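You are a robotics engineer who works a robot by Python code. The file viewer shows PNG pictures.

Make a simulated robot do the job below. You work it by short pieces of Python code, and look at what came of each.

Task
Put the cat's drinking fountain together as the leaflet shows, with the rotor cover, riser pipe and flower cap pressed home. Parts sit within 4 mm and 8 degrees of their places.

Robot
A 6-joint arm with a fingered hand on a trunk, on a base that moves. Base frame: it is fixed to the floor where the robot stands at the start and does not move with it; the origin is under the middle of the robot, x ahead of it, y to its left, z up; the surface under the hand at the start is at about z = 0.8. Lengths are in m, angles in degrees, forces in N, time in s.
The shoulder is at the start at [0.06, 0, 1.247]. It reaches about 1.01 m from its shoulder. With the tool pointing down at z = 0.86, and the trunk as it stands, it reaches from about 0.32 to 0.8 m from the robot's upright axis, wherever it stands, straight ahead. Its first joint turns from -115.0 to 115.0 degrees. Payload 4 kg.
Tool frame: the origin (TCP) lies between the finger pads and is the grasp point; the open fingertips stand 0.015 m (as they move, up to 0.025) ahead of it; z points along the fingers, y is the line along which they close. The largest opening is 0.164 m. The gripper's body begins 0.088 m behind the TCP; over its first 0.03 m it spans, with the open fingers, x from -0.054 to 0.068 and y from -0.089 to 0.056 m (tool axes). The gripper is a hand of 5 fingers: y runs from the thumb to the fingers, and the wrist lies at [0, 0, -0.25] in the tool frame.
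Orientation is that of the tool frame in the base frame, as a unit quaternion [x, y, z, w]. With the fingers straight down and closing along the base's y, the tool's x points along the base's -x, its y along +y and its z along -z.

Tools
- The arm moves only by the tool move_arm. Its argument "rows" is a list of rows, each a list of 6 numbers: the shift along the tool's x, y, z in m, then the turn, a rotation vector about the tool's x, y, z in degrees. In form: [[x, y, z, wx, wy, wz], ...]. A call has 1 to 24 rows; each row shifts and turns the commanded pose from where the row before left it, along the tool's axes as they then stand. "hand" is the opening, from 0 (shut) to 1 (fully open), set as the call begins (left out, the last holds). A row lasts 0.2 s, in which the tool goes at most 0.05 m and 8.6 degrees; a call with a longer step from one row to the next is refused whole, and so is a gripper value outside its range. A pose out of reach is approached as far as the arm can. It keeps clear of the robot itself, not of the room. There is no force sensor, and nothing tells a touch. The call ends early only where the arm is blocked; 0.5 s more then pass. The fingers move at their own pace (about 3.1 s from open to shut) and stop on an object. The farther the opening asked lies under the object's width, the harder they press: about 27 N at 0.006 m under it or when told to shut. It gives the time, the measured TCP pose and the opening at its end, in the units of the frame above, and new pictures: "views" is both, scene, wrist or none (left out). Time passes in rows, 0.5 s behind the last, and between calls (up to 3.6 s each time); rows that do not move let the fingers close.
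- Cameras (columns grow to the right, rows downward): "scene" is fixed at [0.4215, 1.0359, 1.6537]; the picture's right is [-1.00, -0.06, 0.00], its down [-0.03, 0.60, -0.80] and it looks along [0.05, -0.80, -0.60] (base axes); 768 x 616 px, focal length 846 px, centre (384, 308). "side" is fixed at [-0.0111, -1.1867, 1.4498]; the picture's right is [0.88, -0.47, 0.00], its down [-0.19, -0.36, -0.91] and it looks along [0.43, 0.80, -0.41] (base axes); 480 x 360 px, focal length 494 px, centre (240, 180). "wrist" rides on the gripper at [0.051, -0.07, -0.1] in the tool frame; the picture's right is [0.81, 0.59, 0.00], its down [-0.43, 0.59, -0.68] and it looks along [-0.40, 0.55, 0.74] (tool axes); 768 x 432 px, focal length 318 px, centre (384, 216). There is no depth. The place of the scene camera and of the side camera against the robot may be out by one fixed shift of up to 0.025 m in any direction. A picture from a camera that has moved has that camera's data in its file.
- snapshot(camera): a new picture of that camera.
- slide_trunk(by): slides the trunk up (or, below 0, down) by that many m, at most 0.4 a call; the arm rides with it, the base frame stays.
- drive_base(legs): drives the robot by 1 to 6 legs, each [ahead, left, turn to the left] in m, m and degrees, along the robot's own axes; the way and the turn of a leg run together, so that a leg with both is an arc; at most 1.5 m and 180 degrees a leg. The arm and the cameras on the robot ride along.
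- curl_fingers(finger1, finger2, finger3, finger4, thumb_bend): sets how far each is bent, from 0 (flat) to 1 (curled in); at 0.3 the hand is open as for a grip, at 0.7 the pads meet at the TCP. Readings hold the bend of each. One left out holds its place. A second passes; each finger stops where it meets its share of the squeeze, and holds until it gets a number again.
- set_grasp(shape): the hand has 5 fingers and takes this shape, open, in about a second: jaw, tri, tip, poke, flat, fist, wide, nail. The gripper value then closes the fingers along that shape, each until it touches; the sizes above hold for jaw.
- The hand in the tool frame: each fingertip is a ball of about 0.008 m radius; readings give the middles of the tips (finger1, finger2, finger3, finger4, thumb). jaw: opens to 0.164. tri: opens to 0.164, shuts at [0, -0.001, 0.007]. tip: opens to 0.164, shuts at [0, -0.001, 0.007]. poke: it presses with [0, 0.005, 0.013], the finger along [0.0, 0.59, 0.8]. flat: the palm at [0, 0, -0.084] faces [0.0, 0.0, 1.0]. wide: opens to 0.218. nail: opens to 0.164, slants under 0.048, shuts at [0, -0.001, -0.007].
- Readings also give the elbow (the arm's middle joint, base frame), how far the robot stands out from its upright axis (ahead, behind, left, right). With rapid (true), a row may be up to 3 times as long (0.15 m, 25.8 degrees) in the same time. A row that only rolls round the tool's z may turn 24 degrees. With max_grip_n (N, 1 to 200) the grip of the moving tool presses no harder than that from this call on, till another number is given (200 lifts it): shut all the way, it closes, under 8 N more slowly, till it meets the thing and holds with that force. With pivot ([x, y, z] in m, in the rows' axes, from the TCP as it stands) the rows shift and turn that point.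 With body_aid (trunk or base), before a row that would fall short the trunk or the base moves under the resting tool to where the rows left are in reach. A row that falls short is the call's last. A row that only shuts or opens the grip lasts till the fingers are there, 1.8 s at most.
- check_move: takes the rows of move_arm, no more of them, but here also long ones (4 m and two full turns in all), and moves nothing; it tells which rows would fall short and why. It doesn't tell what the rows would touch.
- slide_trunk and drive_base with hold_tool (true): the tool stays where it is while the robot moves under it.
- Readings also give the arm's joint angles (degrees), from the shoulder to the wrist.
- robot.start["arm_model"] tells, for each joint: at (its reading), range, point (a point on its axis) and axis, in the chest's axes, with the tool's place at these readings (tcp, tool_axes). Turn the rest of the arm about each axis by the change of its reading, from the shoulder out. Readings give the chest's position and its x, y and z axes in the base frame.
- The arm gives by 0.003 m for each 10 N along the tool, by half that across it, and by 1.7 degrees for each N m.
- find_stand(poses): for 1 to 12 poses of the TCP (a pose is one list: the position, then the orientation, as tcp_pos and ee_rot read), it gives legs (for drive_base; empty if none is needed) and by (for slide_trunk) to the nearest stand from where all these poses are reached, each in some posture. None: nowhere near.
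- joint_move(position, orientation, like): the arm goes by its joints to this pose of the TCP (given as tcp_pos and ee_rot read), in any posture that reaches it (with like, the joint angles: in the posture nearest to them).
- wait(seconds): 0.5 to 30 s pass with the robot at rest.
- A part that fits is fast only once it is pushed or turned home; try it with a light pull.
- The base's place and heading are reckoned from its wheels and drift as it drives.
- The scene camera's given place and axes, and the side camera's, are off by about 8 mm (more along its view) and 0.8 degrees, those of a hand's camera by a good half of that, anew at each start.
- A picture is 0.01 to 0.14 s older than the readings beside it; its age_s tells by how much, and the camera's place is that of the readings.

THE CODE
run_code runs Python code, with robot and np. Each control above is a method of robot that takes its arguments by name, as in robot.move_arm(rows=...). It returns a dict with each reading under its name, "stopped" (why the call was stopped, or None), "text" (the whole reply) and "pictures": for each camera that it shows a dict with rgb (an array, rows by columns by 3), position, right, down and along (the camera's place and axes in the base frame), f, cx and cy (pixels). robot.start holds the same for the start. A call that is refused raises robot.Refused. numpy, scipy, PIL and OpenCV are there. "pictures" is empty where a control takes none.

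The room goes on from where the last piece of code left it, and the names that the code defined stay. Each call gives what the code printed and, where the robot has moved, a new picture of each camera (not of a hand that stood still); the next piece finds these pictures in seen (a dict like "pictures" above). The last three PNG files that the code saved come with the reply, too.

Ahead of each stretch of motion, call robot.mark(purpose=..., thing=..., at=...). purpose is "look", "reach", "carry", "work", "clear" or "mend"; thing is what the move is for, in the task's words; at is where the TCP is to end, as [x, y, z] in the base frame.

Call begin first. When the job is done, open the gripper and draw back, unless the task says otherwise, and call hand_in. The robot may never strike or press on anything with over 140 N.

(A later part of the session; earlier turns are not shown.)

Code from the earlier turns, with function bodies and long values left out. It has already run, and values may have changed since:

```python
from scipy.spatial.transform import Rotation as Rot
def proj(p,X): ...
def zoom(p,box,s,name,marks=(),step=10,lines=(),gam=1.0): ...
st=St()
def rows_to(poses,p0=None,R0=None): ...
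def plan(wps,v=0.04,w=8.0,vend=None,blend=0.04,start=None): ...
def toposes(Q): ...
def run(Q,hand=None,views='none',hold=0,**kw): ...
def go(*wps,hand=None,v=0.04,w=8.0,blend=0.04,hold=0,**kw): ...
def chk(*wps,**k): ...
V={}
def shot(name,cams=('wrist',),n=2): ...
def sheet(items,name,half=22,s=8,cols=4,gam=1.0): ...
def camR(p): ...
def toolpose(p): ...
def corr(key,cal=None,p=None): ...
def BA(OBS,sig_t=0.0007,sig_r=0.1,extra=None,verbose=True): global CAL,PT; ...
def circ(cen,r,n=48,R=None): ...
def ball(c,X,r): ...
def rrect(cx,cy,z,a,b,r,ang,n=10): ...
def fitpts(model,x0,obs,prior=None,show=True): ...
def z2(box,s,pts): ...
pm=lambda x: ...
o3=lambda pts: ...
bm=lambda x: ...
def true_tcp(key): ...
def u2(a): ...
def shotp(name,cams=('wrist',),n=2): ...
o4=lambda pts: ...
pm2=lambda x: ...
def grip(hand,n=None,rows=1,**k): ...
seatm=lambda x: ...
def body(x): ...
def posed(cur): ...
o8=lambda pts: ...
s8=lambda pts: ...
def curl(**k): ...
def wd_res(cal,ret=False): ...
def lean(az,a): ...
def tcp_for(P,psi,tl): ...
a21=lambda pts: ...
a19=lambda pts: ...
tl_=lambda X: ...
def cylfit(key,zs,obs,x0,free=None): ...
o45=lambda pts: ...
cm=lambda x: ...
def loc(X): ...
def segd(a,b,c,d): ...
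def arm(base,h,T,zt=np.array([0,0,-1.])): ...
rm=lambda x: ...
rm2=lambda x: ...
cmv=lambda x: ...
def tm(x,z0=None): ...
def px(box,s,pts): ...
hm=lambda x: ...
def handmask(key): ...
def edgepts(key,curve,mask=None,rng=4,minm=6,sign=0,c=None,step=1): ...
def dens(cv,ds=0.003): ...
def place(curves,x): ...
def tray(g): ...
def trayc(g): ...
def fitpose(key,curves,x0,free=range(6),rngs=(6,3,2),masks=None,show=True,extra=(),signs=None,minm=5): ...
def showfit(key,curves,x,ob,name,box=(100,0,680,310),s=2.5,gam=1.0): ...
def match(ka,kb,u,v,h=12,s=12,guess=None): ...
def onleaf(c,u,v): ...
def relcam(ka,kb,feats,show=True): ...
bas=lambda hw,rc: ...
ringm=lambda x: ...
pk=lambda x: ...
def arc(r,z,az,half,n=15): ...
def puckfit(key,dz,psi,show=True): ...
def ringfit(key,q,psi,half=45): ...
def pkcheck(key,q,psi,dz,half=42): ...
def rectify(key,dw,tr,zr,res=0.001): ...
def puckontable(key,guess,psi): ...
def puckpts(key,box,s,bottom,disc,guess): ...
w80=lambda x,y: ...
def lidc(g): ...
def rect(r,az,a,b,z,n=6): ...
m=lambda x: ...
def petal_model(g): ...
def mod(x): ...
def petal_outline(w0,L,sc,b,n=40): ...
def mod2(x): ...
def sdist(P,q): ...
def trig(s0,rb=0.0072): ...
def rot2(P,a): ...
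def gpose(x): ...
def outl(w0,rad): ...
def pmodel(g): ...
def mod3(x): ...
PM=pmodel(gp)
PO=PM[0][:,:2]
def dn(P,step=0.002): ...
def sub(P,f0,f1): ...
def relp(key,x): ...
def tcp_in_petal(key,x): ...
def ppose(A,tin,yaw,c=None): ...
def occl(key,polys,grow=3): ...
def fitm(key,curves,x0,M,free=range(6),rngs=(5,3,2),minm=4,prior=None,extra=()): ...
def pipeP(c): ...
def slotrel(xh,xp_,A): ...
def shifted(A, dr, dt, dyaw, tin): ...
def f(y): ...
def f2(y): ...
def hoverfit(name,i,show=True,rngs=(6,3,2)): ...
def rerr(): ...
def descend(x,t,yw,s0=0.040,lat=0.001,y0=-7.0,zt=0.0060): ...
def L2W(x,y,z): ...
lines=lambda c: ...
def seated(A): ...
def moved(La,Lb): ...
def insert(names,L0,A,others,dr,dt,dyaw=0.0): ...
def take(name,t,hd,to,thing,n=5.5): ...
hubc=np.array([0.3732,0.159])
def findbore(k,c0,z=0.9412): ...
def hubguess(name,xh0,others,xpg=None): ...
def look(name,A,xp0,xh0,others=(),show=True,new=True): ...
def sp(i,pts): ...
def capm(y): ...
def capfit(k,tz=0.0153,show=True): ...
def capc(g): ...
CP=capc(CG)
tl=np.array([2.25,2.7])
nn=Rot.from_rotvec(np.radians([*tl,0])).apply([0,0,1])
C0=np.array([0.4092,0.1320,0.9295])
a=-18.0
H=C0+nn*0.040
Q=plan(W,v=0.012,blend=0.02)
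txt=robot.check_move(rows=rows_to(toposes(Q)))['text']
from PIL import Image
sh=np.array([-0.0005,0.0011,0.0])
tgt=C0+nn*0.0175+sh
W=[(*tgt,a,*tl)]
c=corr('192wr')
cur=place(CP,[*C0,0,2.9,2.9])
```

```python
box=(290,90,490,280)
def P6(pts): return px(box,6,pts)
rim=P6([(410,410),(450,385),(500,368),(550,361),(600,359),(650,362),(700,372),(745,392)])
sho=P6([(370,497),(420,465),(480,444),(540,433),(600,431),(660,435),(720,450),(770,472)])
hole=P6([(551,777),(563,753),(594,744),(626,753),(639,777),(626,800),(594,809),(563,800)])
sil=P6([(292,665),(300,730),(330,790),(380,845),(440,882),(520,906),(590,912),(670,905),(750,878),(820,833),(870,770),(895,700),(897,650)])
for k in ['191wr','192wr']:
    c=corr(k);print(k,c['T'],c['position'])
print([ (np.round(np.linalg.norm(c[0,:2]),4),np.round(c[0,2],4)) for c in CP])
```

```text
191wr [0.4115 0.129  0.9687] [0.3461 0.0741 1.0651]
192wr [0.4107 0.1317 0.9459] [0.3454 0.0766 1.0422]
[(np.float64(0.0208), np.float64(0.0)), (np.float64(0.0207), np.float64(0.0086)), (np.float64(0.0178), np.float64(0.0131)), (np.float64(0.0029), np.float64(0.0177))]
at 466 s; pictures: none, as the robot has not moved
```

```python
print([k for k in V if k[:2] in('18','19')])
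def holec(k,guess,rad=11):
    A=V[k]['rgb'].astype(float);u0,v0=int(guess[0]),int(guess[1])
    sub=A[v0-rad:v0+rad+1,u0-rad:u0+rad+1];y=sub[...,0]-sub[...,2]
    hi=np.percentile(y,70);lo=np.percentile(y,5)
    w=np.clip((hi*0.8-y)/(hi*0.8-lo),0,1);w[w<0.2]=0
    vv,uu=np.mgrid[v0-rad:v0+rad+1,u0-rad:u0+rad+1]+0.5
    return np.array([(w*uu).sum(),(w*vv).sum()])/w.sum(),w.sum()
h1=holec('191wr',(389,185));h2=holec('192wr',(389,219));print(h1,h2)
def width(k,v0,v1):
    A=V[k]['rgb'].astype(float);out=[]
    for v in range(v0,v1):
        y=(A[v,320:460,0]-A[v,320:460,2])/(A[v,320:460].sum(1)+30)
        m=y>0.16;i=np.where(m)[0]
        if len(i):out.append((v,320+i[0],320+i[-1]+1))
    return out
print(width('192wr',194,206))
ims=[zoom(V[k],(310,110,470,260),4,None,step=20,gam=0.7) for k in ['187wr','188wr','189wr','192wr'] if k in V]
S=Image.new('RGB',(1280,1200))
for i,im in enumerate(ims):S.paste(im,((i%2)*640,(i//2)*600))
S.save('a.png')
```

```text
['18wr', '18sc', '18bsc', '18bsi', '19wr', '19sc', '19si', '180wr', '181wr', '182wr', '183wr', '184wr', '185wr', '185sc', '185si', '186wr', '186sc', '187wr', '187sc', '188wr', '189wr', '190wr', '190sc', '190si', '191wr', '191sc', '192wr', '192sc', '192si']
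(array([389.7213, 184.9542]), np.float64(92.51412429378533)) (array([389.0103, 219.4623]), np.float64(111.07784431137725))
[(194, np.int64(340), np.int64(439)), (195, np.int64(339), np.int64(439)), (196, np.int64(339), np.int64(440)), (197, np.int64(339), np.int64(440)), (198, np.int64(339), np.int64(440)), (199, np.int64(339), np.int64(440)), (200, np.int64(339), np.int64(440)), (201, np.int64(339), np.int64(440)), (202, np.int64(339), np.int64(441)), (203, np.int64(339), np.int64(440)), (204, np.int64(339), np.int64(440)), (205, np.int64(339), np.int64(441))]
at 466 s; pictures: a.png
```

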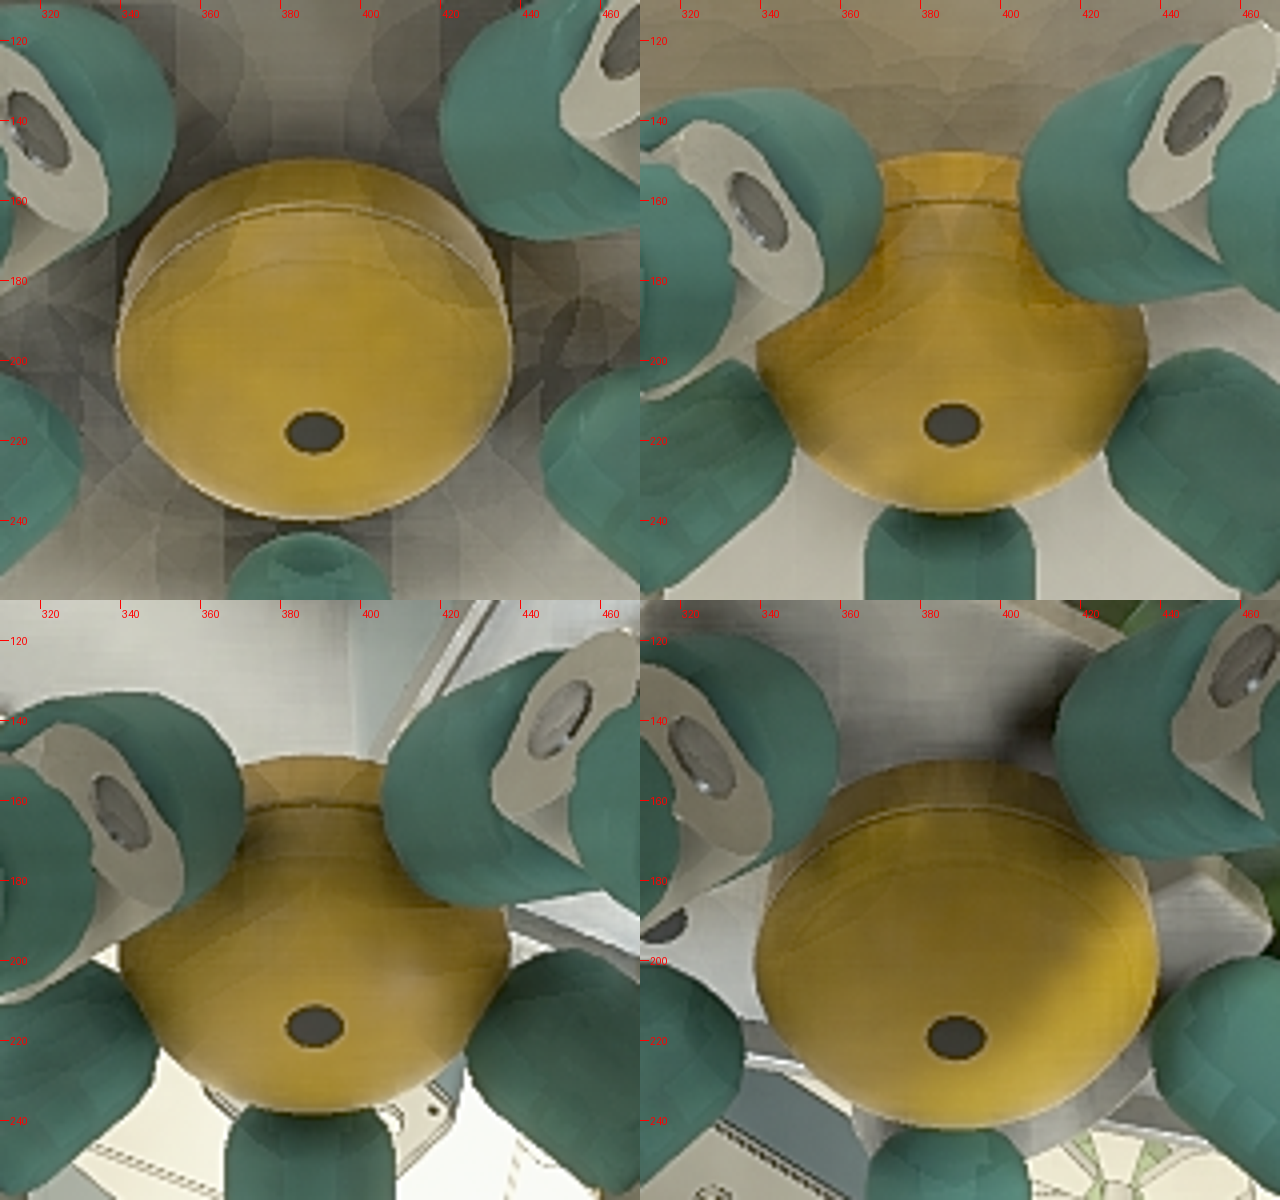

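```python
def toolfit(k,x0,free,prior=None):
    c=corr(k);T,R=c['T'],c['TR']
    Rz=R@np.diag([1,-1,-1.])   # z up frame riding on the tool
    cam=Rz.T@(c['position']-T);azc=np.degrees(np.arctan2(cam[1],cam[0]))
    def arc(r,z,a0,a1,n): return np.array([np.r_[r*u2(azc+t),z] for t in np.linspace(a0,a1,n)])
    cur0=[arc(0.0208,0,-32,32,14),arc(0.0207,0.0086,-40,40,16),arc(0.0207,0.0086,75,115,8),arc(0.0207,0.0086,-115,-75,8),arc(0.0178,0.0131,145,215,14),arc(0.0029,0.0177,0,360,13)]
    def model(x): return [(Rz@q.T).T+T for q in place(cur0,np.r_[x[:3]/1000,0,x[3:5]])]
    x=np.array(x0,float)
    for rng in (4,2,2):
        ob=[]
        for i,cv in enumerate(model(x)):
            pts=edgepts(k,cv,None,rng=rng,minm=2)
            if pts:ob.append((k,i,pts))
        def full(y):
            z=x.copy();z[free]=y;return z
        x=full(fitpts(lambda y:model(full(y)),x[free],ob,show=(rng==2),prior=(lambda y:prior(full(y))) if prior else None))
    im=zoom(V[k],(320,130,460,260),5,None,step=20,gam=0.7,lines=[proj(c,q) for q in model(x)],marks=[(u,v,(0,255,0)) for o in ob for u,v in o[2]])
    print(k,'in tool (z up)',np.round(x,2),'toward cam',np.round(x[:2]@u2(azc),2),'side',np.round(x[:2]@u2(azc+90),2),'world',np.round(Rz@x[:3]/1000+T,4))
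    return x,im
S=Image.new('RGB',(1400,1300))
x,im=toolfit('187wr',[0,0,-15.2,0,0],[0,1,2]);S.paste(im,(0,0))
x,im=toolfit('192wr',[0,0,-14.5,0,0],[0,1,2]);S.paste(im,(700,0))
x,im=toolfit('187wr',[0,0,-15.2,0,0],[0,1,2,3,4]);S.paste(im,(0,650))
x,im=toolfit('192wr',[0,0,-14.5,0,0],[0,1,2,3,4]);S.paste(im,(700,650))
S.save('a.png')
```

```text
fit [  0.5734   0.0042 -15.3124] rms 0.62 n 67
fit [  0.5726  -0.0008 -15.3174] rms 0.62 n 67
187wr in tool (z up) [  0.57  -0.   -15.32   0.     0.  ] toward cam 0.33 side -0.47 world [ 0.5889 -0.103   0.8022]
fit [  1.6368   0.9198 -12.9179] rms 0.53 n 63
fit [  1.6084   0.8818 -12.9508] rms 0.48 n 63
192wr in tool (z up) [  1.61   0.88 -12.95   0.     0.  ] toward cam 1.65 side -0.8 world [0.4082 0.1318 0.9331]
fit [  0.6309  -0.0626 -15.3251  -0.4531  -0.4913] rms 0.59 n 67
fit [  0.6308  -0.0556 -15.3177  -0.44    -0.4104] rms 0.57 n 67
187wr in tool (z up) [  0.63  -0.06 -15.32  -0.44  -0.41] toward cam 0.32 side -0.55 world [ 0.5888 -0.103   0.8022]
fit [  1.4524   0.5722 -13.2223  -1.2553   0.278 ] rms 0.61 n 66
fit [  1.4469   0.5696 -13.2279  -1.251    0.2827] rms 0.6 n 66
192wr in tool (z up) [  1.45   0.57 -13.23  -1.25   0.28] toward cam 1.3 side -0.85 world [0.4085 0.132  0.9328]
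at 466 s; pictures: a.png
```

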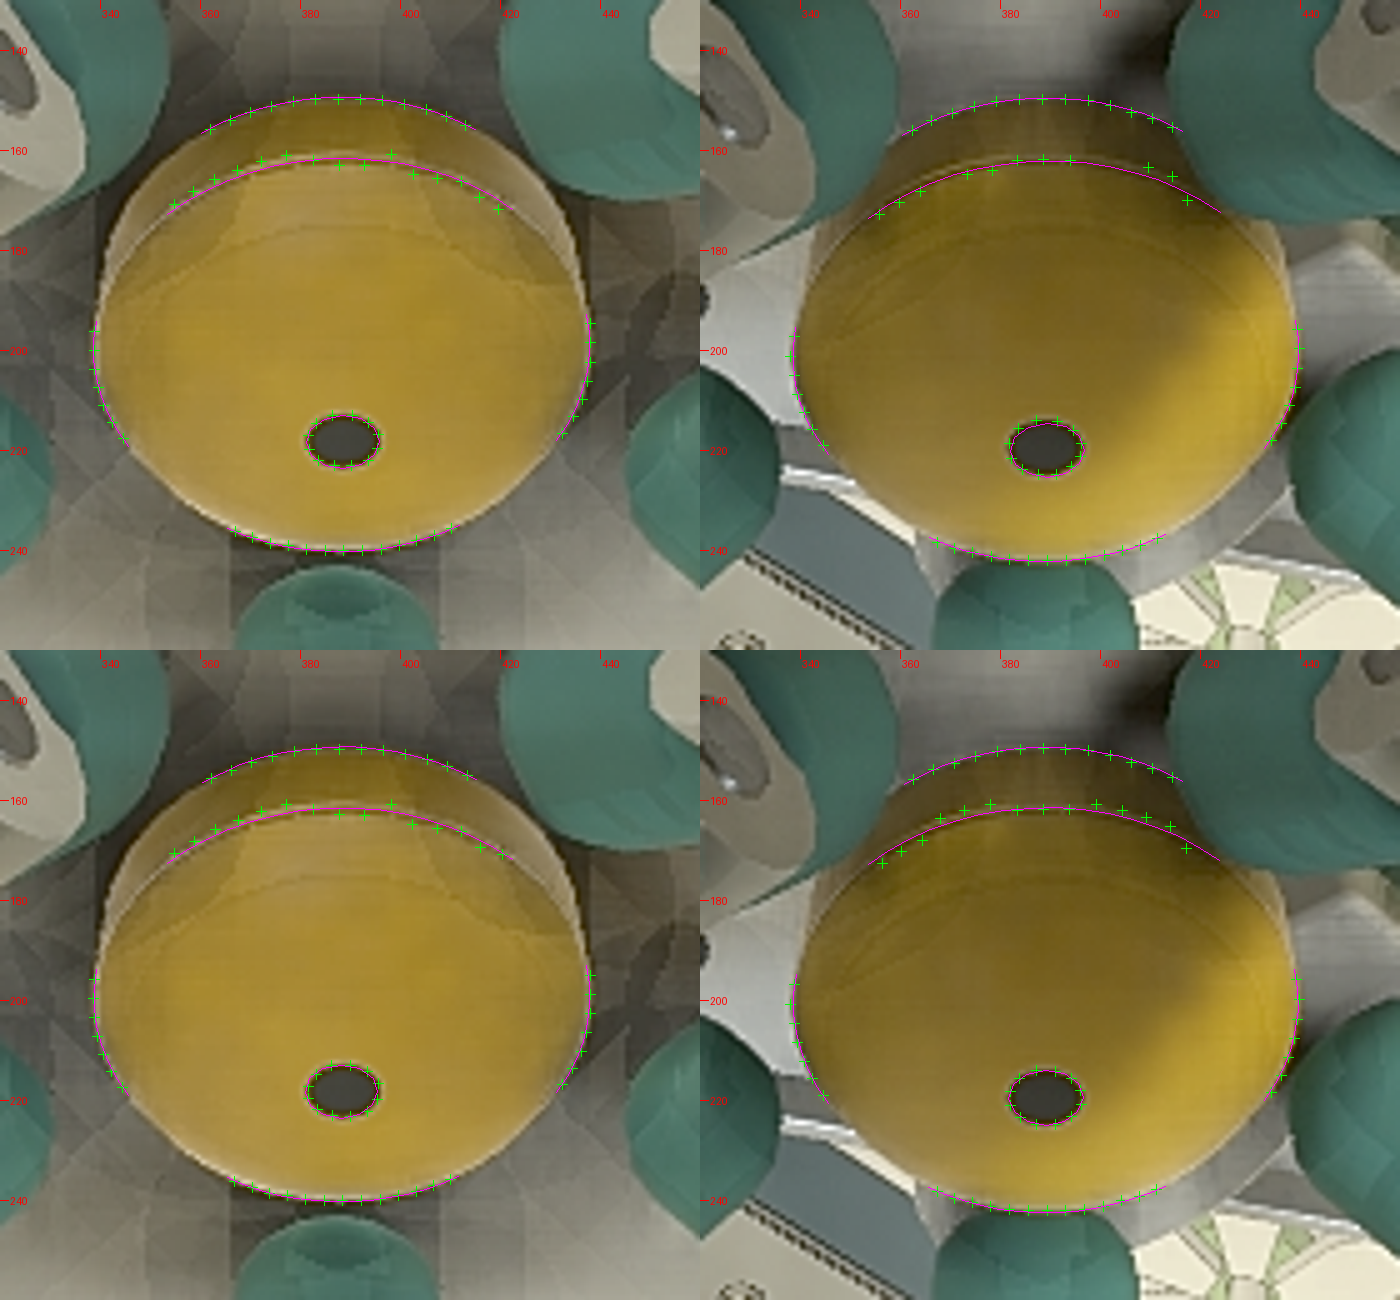

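```python
r=grip(0.15,n=7,rows=2)
shot('193',('wrist',))
print(holec('193wr',(388,219)))
x,im=toolfit('193wr',[0,0,-13.5,0,0],[0,1,2]);im.save('a.png')
```

```text
t 467.0 tcp [0.4109, 0.1334, 0.9461] err mm [ 1.4  1.  -0.9] rot err [-0.39  0.26 -0.18] w 0.0372 stop None
tips [[24.7, -7.5, 6.1], [16.1, 20.9, 5.7], [-16.0, 21.5, 5.7], [-24.0, -7.9, 7.5], [-0.6, -26.2, 6.2]] [0.61, 0.61, 0.61, 0.61, 0.61]
(array([387.7213, 221.8059]), np.float64(98.50152905198776))
fit [  0.0291  -0.5612 -14.2758] rms 0.76 n 57
fit [  0.0257  -0.5442 -14.2637] rms 0.72 n 56
193wr in tool (z up) [  0.03  -0.54 -14.26   0.     0.  ] toward cam -0.43 side -0.34 world [0.41   0.1329 0.9317]
at 467 s; pictures: scene, wrist, side, a.png
```

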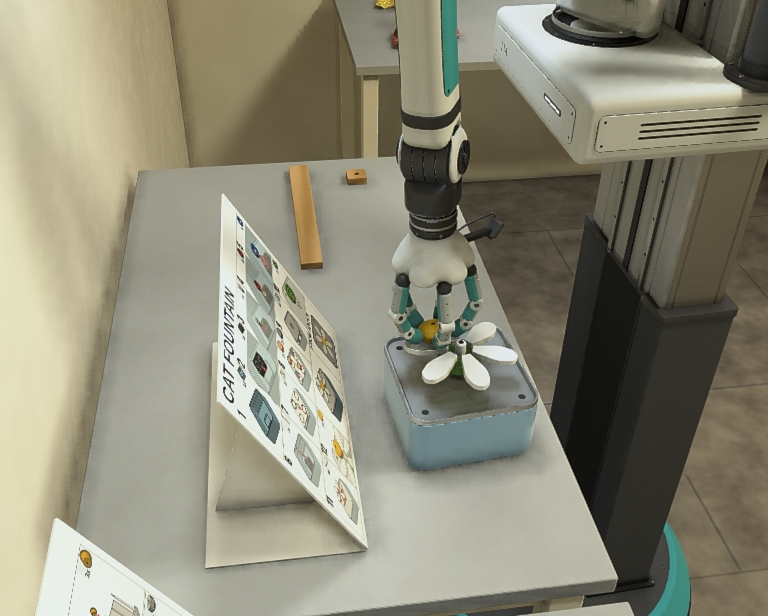

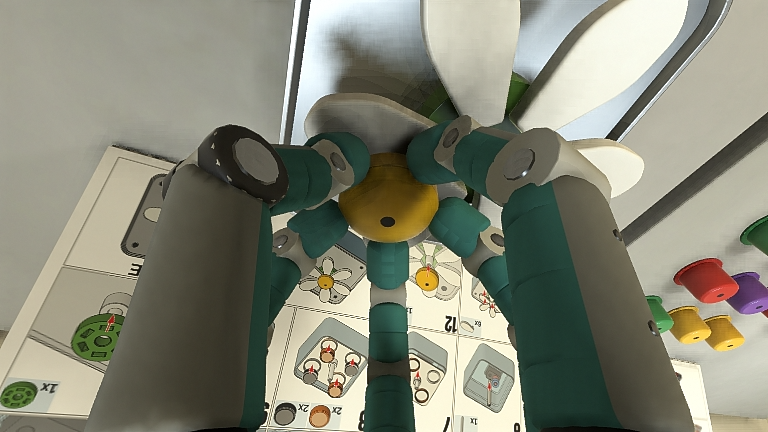

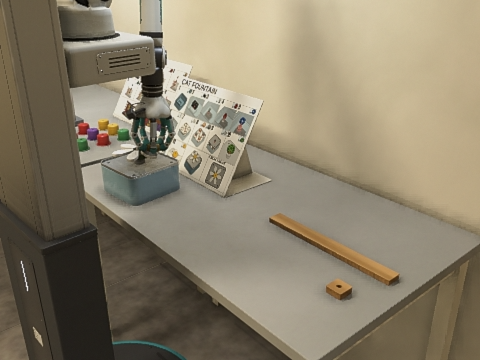

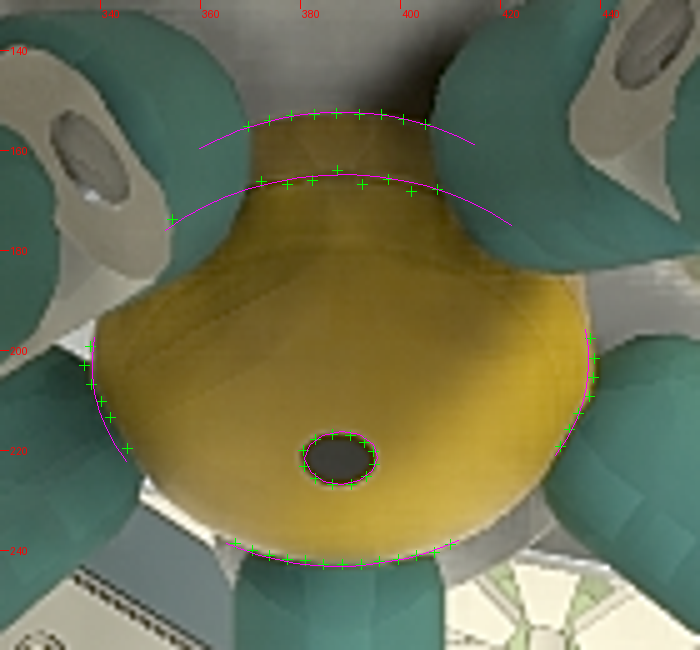

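```python
B=np.array([0.3728,0.1589])
robot.mark(purpose="carry",thing="flower cap",at=[0.3728,0.1589,0.946])
p0=st.p.copy()
W=[(*(p0+nn*0.022),a,*tl),(B[0]+0.0,B[1]+0.0005,0.969,a)]
Q=plan(W,v=0.013,blend=0.012)
print(len(Q));print(np.round(Q,4))
print(robot.check_move(rows=rows_to(toposes(Q)))['text'][:300])
```

```text
7
[[  0.4098   0.1322   0.9527 -18.       2.25     2.7   ]
 [  0.4094   0.1324   0.9641 -18.       2.1927   2.6313]
 [  0.4016   0.1382   0.9689 -18.       1.7142   2.057 ]
 [  0.3923   0.145    0.969  -18.       1.1612   1.3935]
 [  0.383    0.1519   0.969  -18.       0.6083   0.7299]
 [  0.376    0.157    0.969  -18.       0.1935   0.2322]
 [  0.3728   0.1594   0.969  -18.       0.       0.    ]]
every row is in reach
fingertips at the last pose, as now bent (base frame): [[0.347, 0.159, 0.963], [0.364, 0.184, 0.963], [0.395, 0.175, 0.962], [0.393, 0.144, 0.962], [0.365, 0.134, 0.963]]
at 467 s; pictures: scene, wrist, side
```

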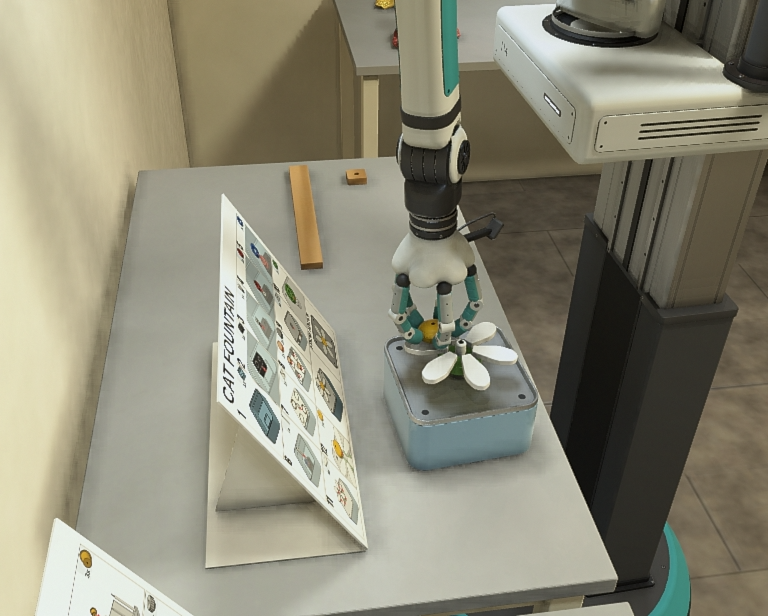

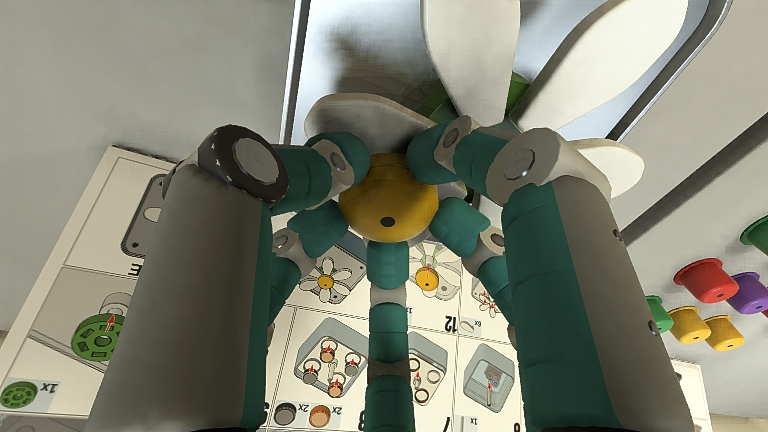

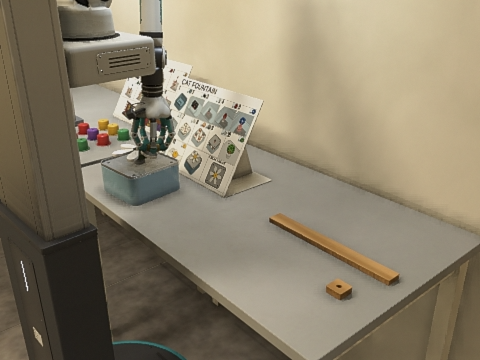

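```python
go(*W,v=0.013,blend=0.012)
shot('194',('wrist','scene','side'))
print(holec('194wr',(388,220)))
x,im=toolfit('194wr',[0,0,-14,0,0],[0,1,2]);im.save('a.png')
c=corr('194wr');print(c['T'],st.last['joint angles'])
Image.fromarray(V['194wr']['rgb']).resize((1536,864),Image.LANCZOS).save('b.png')
```

```text
t 468.9 tcp [0.3741, 0.1584, 0.9679] err mm [ 1.3 -1.  -1.1] rot err [-0.06  0.36 -0.3 ] w 0.0369 stop None
(array([387.6992, 221.7754]), np.float64(100.04670329670331))
fit [ -0.0979  -0.9024 -14.9168] rms 0.72 n 57
fit [ -0.071   -0.8791 -14.8886] rms 0.68 n 56
194wr in tool (z up) [ -0.07  -0.88 -14.89   0.     0.  ] toward cam -0.76 side -0.45 world [0.3735 0.1596 0.9531]
[0.3733 0.1588 0.968 ] [-39.9, 42.8, 0.0, 142.2, -3.0, -4.9, -14.0]
at 469 s; pictures: scene, wrist, side, a.png, b.png
```

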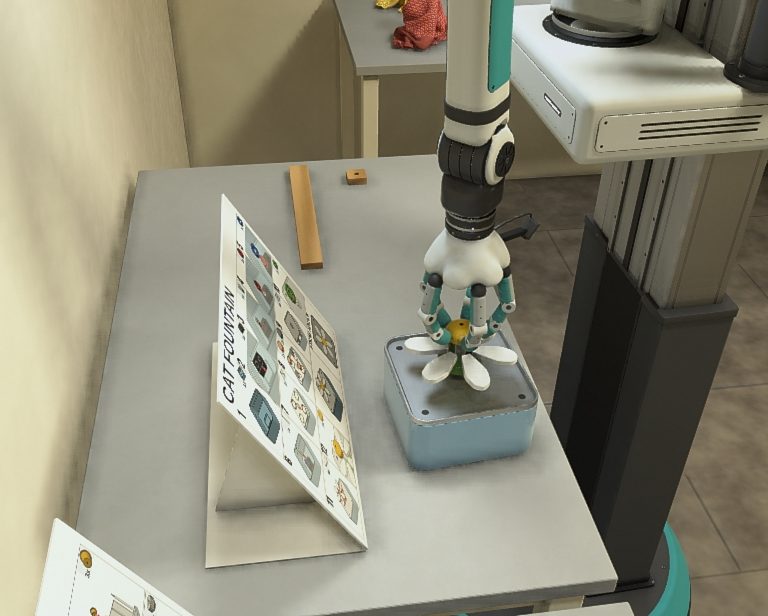

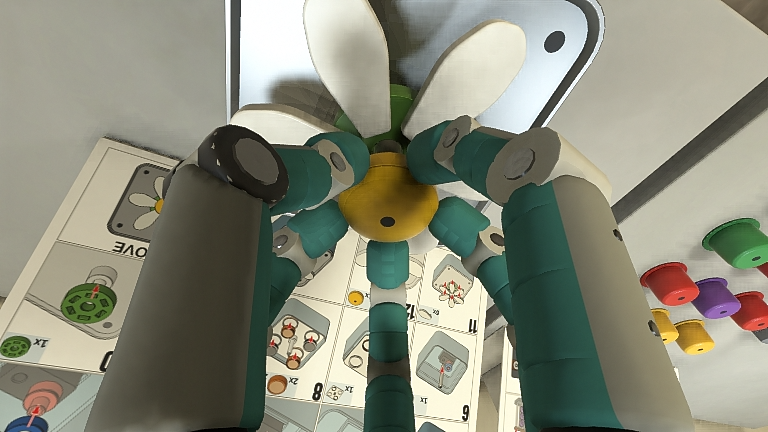

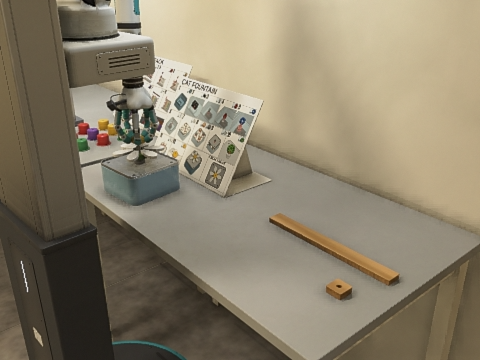

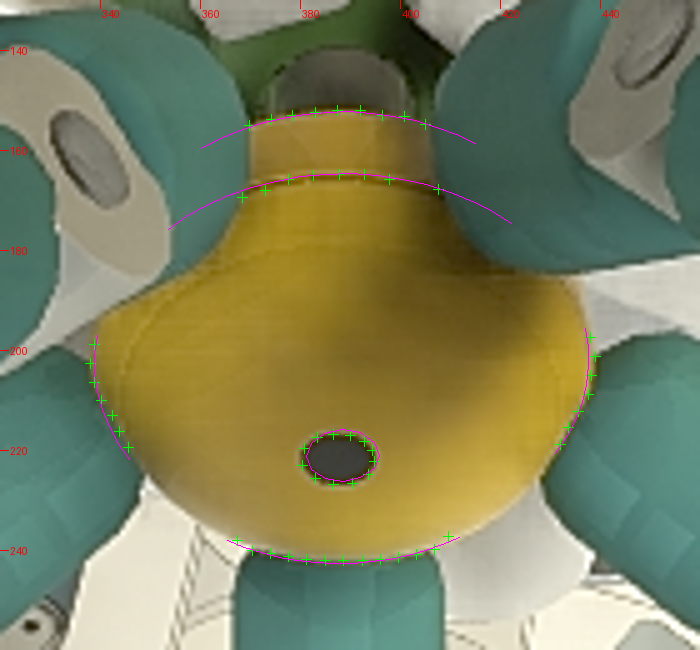

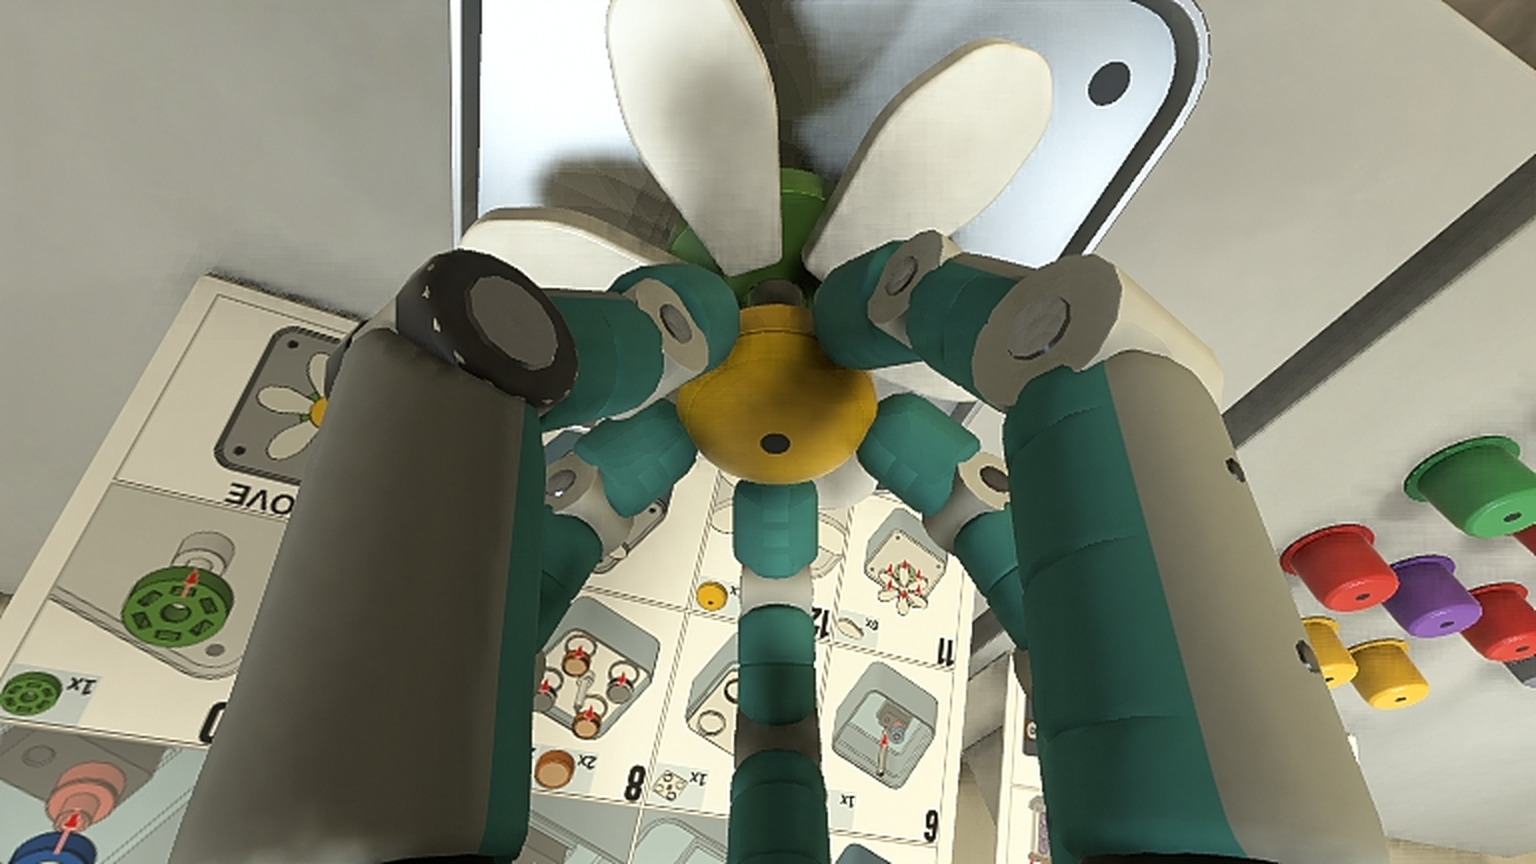

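```python
c=corr('194wr');c0=corr('190wr')
S=Image.new('RGB',(1440,900))
for j,(k,cc,bx) in enumerate([('194wr',c,(348,100,428,200)),('190wr',c0,(348,85,428,185))]):
    L=[proj(cc,circ([*B,0.9228],0.007,48)),proj(cc,circ([*B,0.941],0.007,48)),proj(cc,circ([*hubc[:2],0.9228],0.030,72))]
    S.paste(zoom(V[k],bx,9,None,step=10,gam=0.7,lines=L),(720*j,0))
S.save('a.png')
print(len(PO),[np.array(q).shape for q in PO])
for A in (-128.5,171.5):
    for k in ('190wr','194wr'):
        x0=seated(A)
        try:
            xx,ob=fitm(k,PO,x0,None,free=[0,1,3],rngs=(5,3,2))
        except Exception as e: print(e)
```

```text
20 [(2,), (2,), (2,), (2,), (2,), (2,), (2,), (2,), (2,), (2,), (2,), (2,), (2,), (2,), (2,), (2,), (2,), (2,), (2,), (2,)]
Expected input of shape (3,) or (P, 3), got (2,).
Expected input of shape (3,) or (P, 3), got (2,).
Expected input of shape (3,) or (P, 3), got (2,).
Expected input of shape (3,) or (P, 3), got (2,).
at 469 s; pictures: a.png
```

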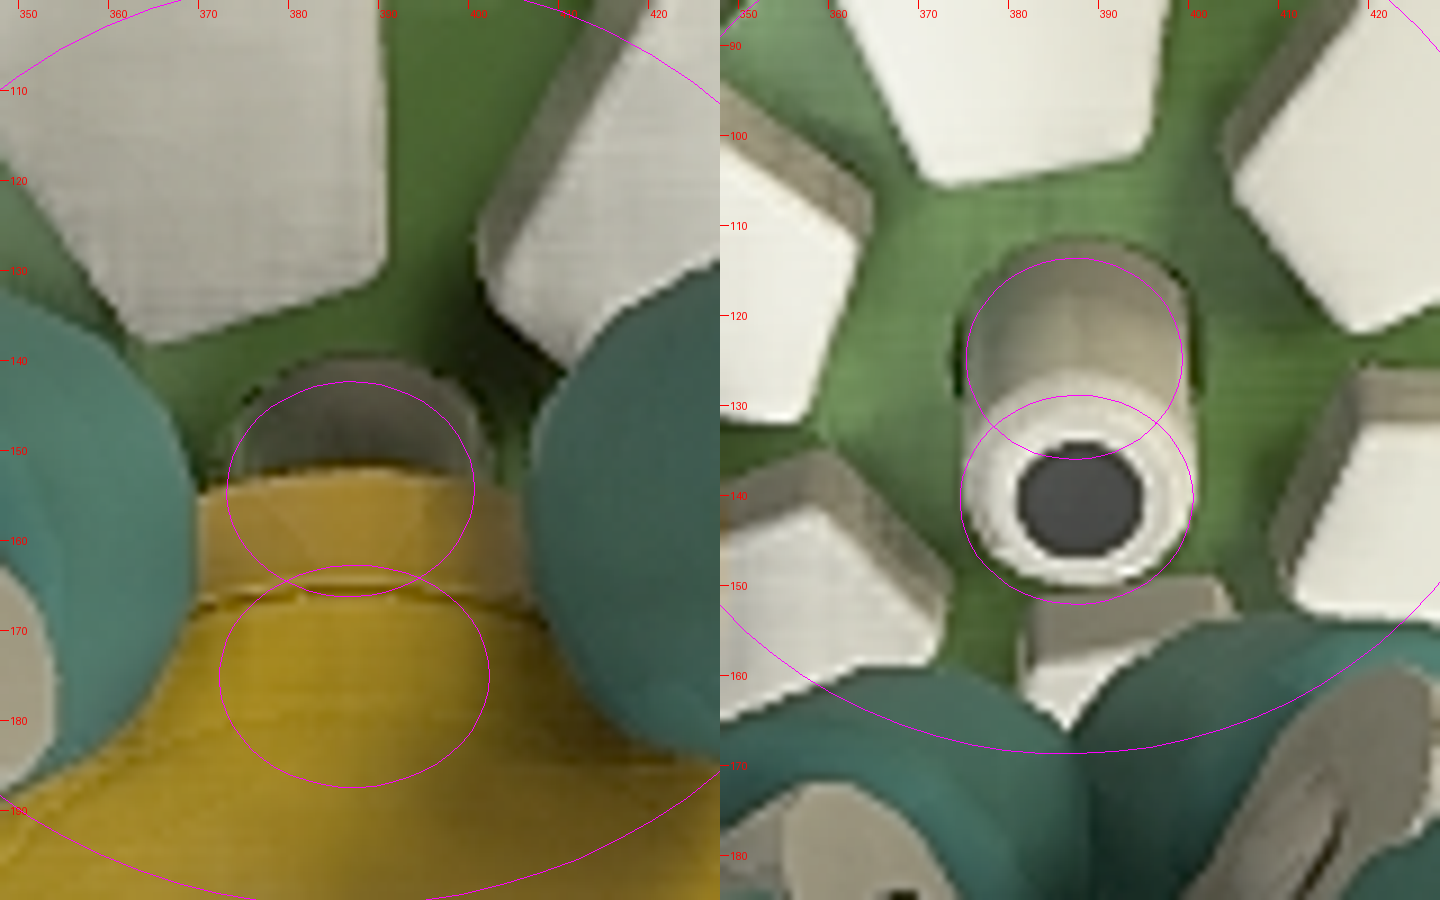

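```python
p=st.p+np.array([-0.0007,-0.0001,0]);p[2]=0.958
go((*p,a,0,-0.2),v=0.007)
shot('195',('wrist',))
print(holec('195wr',(388,220)))
c=corr('195wr');print(c['T'],st.last['joint angles'])
L=[proj(c,circ([*B,0.9228],0.007,48)),proj(c,circ([*B,0.941],0.007,48)),proj(c,circ([*hubc[:2],0.9228],0.030,72))]
zoom(V['195wr'],(328,90,448,200),9,'a.png',step=10,gam=0.7,lines=L)
print(type(PM),[np.array(q).shape for q in PM] if isinstance(PM,list) else PM)
```

```text
t 469.7 tcp [0.3733, 0.1587, 0.9578] err mm [ 1.2 -0.6 -0.2] rot err [-0.38  0.03 -0.19] w 0.0369 stop None
(array([387.7157, 221.7822]), np.float64(99.04986149584487))
[0.373  0.1593 0.9583] [-40.6, 45.1, 0.0, 141.3, 1.3, -6.4, -17.7]
<class 'list'> [(20, 3), (20, 3), (5, 3)]
at 470 s; pictures: scene, wrist, side, a.png
```

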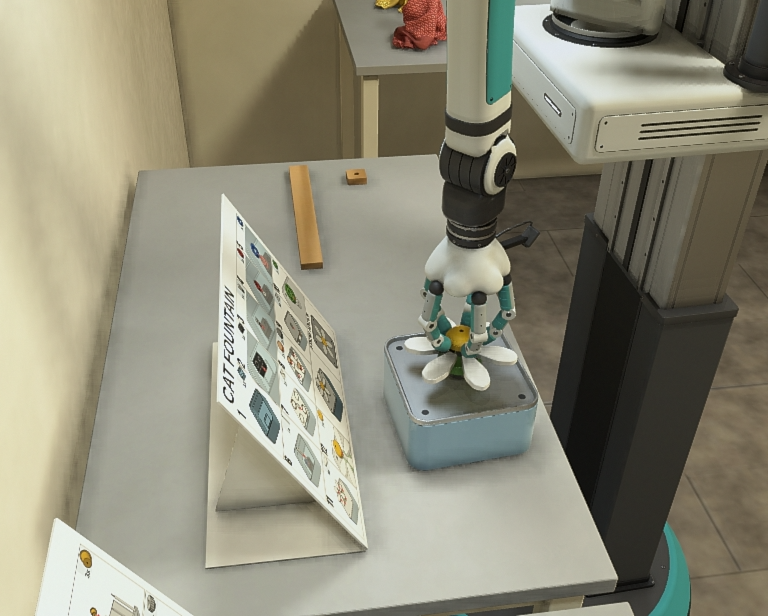

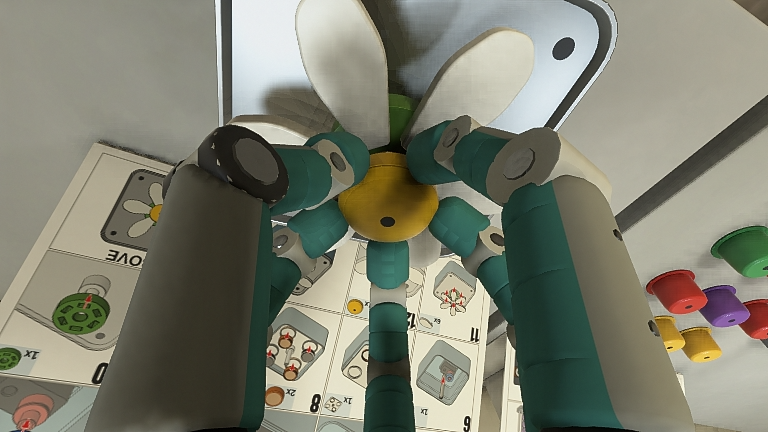

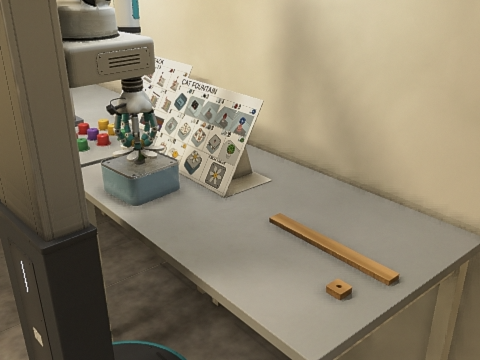

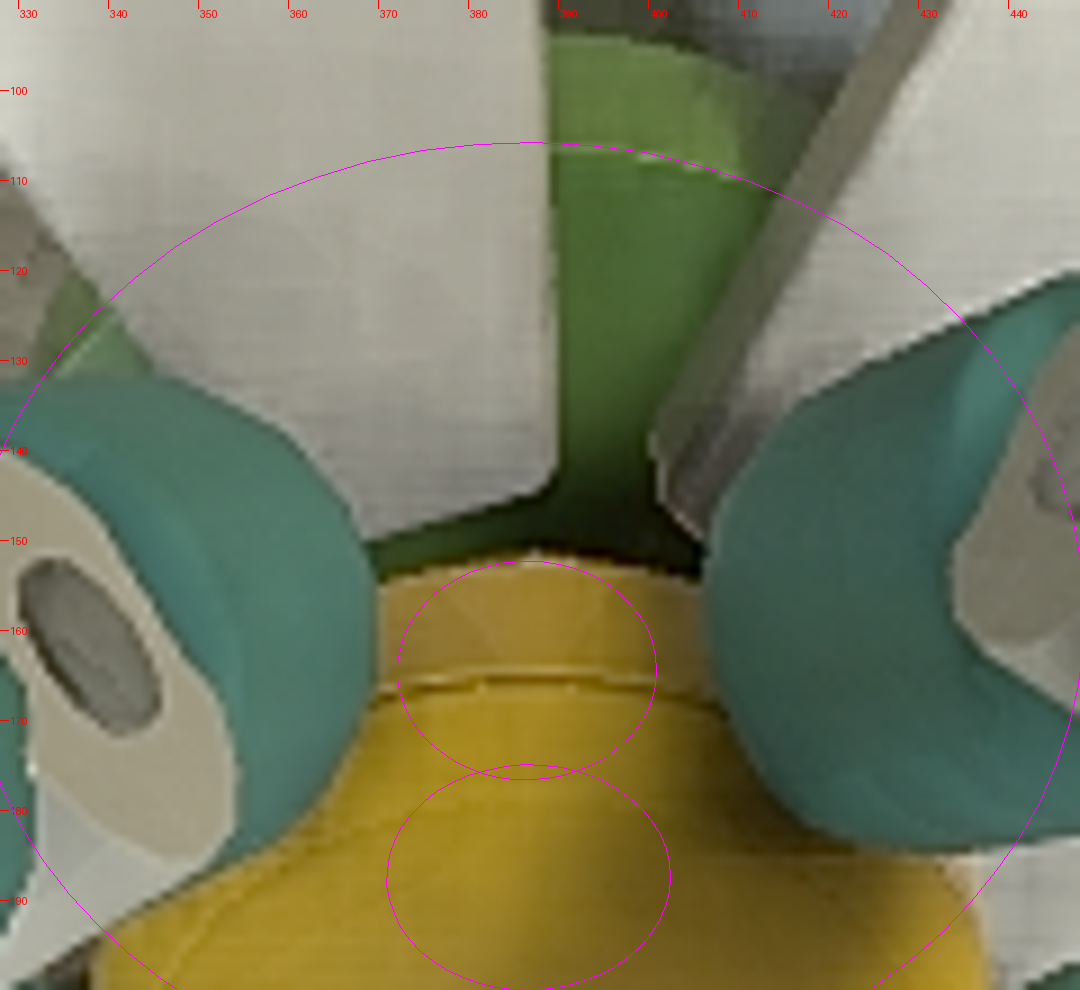

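```python
def fmask(k):
    A=V[k]['rgb'].astype(float)
    M=np.zeros(A.shape[:2],bool)
    M[118:,:]=True
    M[118:146,366:408]=False
    return M
res={}
for A in (-128.5,171.5):
    for k in ('190wr','194wr','195wr'):
        M=fmask(k)
        xx,ob=fitm(k,PM[:2],seated(A),M,free=[0,1,3],rngs=(6,3,2))
        res[A,k]=xx
        if k=='195wr': showfit(k,PM,xx,ob,'a.png' if A<0 else 'b.png',box=(270,0,570,180),s=4)
for A in (-128.5,171.5):
    print(A,[np.round((res[A,k]-res[A,'190wr'])[[0,1]]*1000,2) for k in ('194wr','195wr')])
```

```text
190wr pose [   0.3626    0.1465    0.9305 -126.3464    0.        0.    ] n [10, 8]
194wr pose [   0.3626    0.1464    0.9305 -126.5767    0.        0.    ] n [13, 9]
195wr pose [   0.3632    0.1466    0.9305 -126.2592    0.        0.    ] n [12, 6]
190wr pose [  0.356    0.1636   0.9305 174.5299   0.       0.    ] n [3, 17]
194wr pose [  0.3564   0.1633   0.9305 174.4365   0.       0.    ] n [1, 16]
195wr pose [  0.357    0.1636   0.9305 173.8946   0.       0.    ] n [15]
-128.5 [array([-0.01, -0.11]), array([0.55, 0.  ])]
171.5 [array([ 0.47, -0.29]), array([1.  , 0.01])]
at 470 s; pictures: a.png, b.png
```

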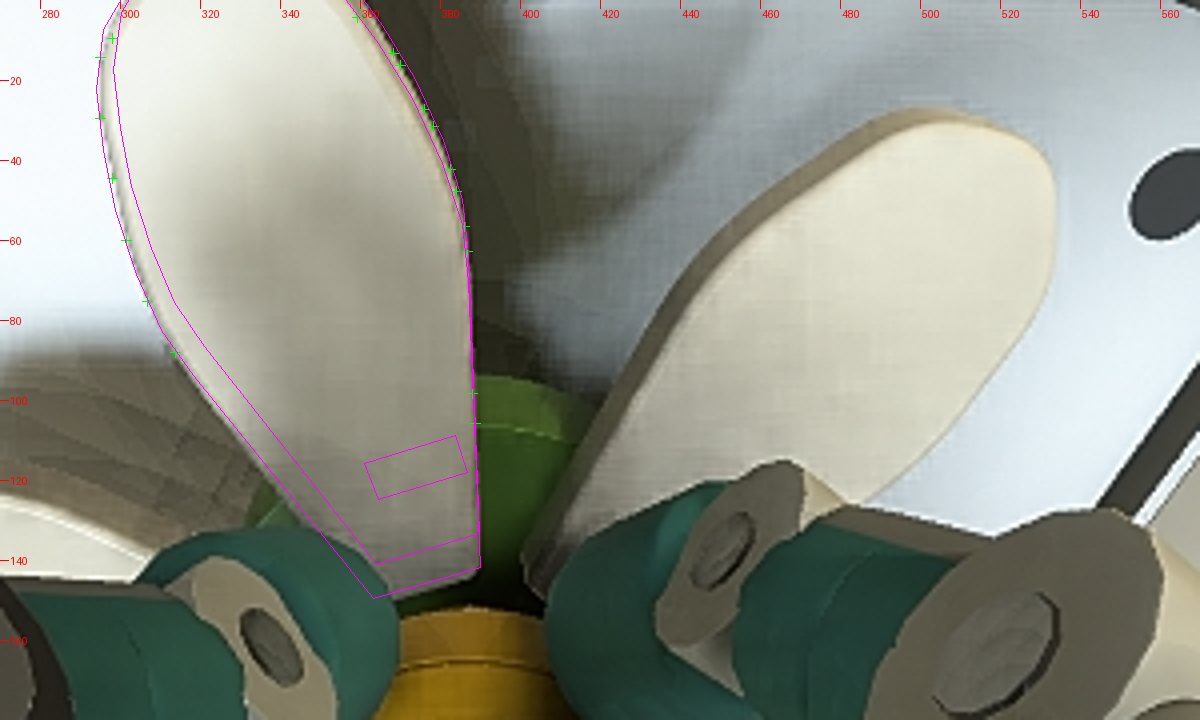

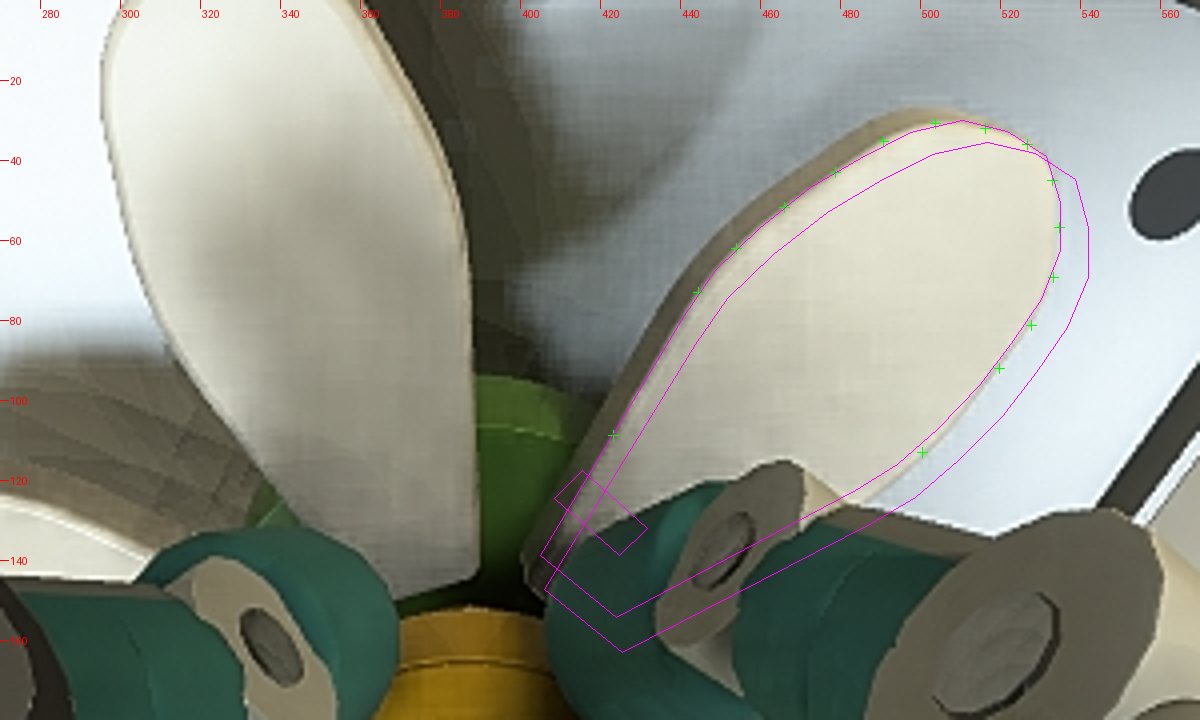

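```python
p=st.p+np.array([0.0002,-0.0003,0]);p[2]=0.9495
go((*p,a,0.1,-0.2),v=0.003)
shot('196',('wrist','scene'))
print(holec('196wr',(388,222)))
c=corr('196wr');print(c['T'],st.last['joint angles'],np.round(np.array(st.last['fingertips'])*1000,1).tolist())
x,im=toolfit('196wr',[0,0,-14,0,0],[0,1,2,3,4]);im.save('a.png')
zoom(V['196sc'],(390,290,530,410),8,'b.png',step=20,gam=0.8)
```

```text
t 470.9 tcp [0.3719, 0.1586, 0.9486] err mm [-0.4 -0.4 -0.9] rot err [-0.36  0.01 -0.19] w 0.0369 stop None
(array([387.7054, 221.7361]), np.float64(103.03494623655915))
[0.3726 0.1582 0.9494] [-40.5, 46.9, 0.0, 140.5, 1.0, -7.4, -17.4] [[24.7, -7.5, 6.1], [15.9, 21.4, 7.3], [-14.8, 21.7, 7.4], [-25.4, -8.3, 7.1], [-0.6, -26.2, 6.2]]
fit [  0.5914  -0.3208 -14.191    0.0543  -2.5228] rms 0.54 n 57
fit [  0.6036  -0.2896 -14.1599   0.1138  -2.509 ] rms 0.54 n 57
196wr in tool (z up) [  0.6   -0.29 -14.16   0.11  -2.51] toward cam 0.11 side -0.66 world [0.3721 0.1586 0.9352]
at 471 s; pictures: scene, wrist, side, a.png, b.png
```

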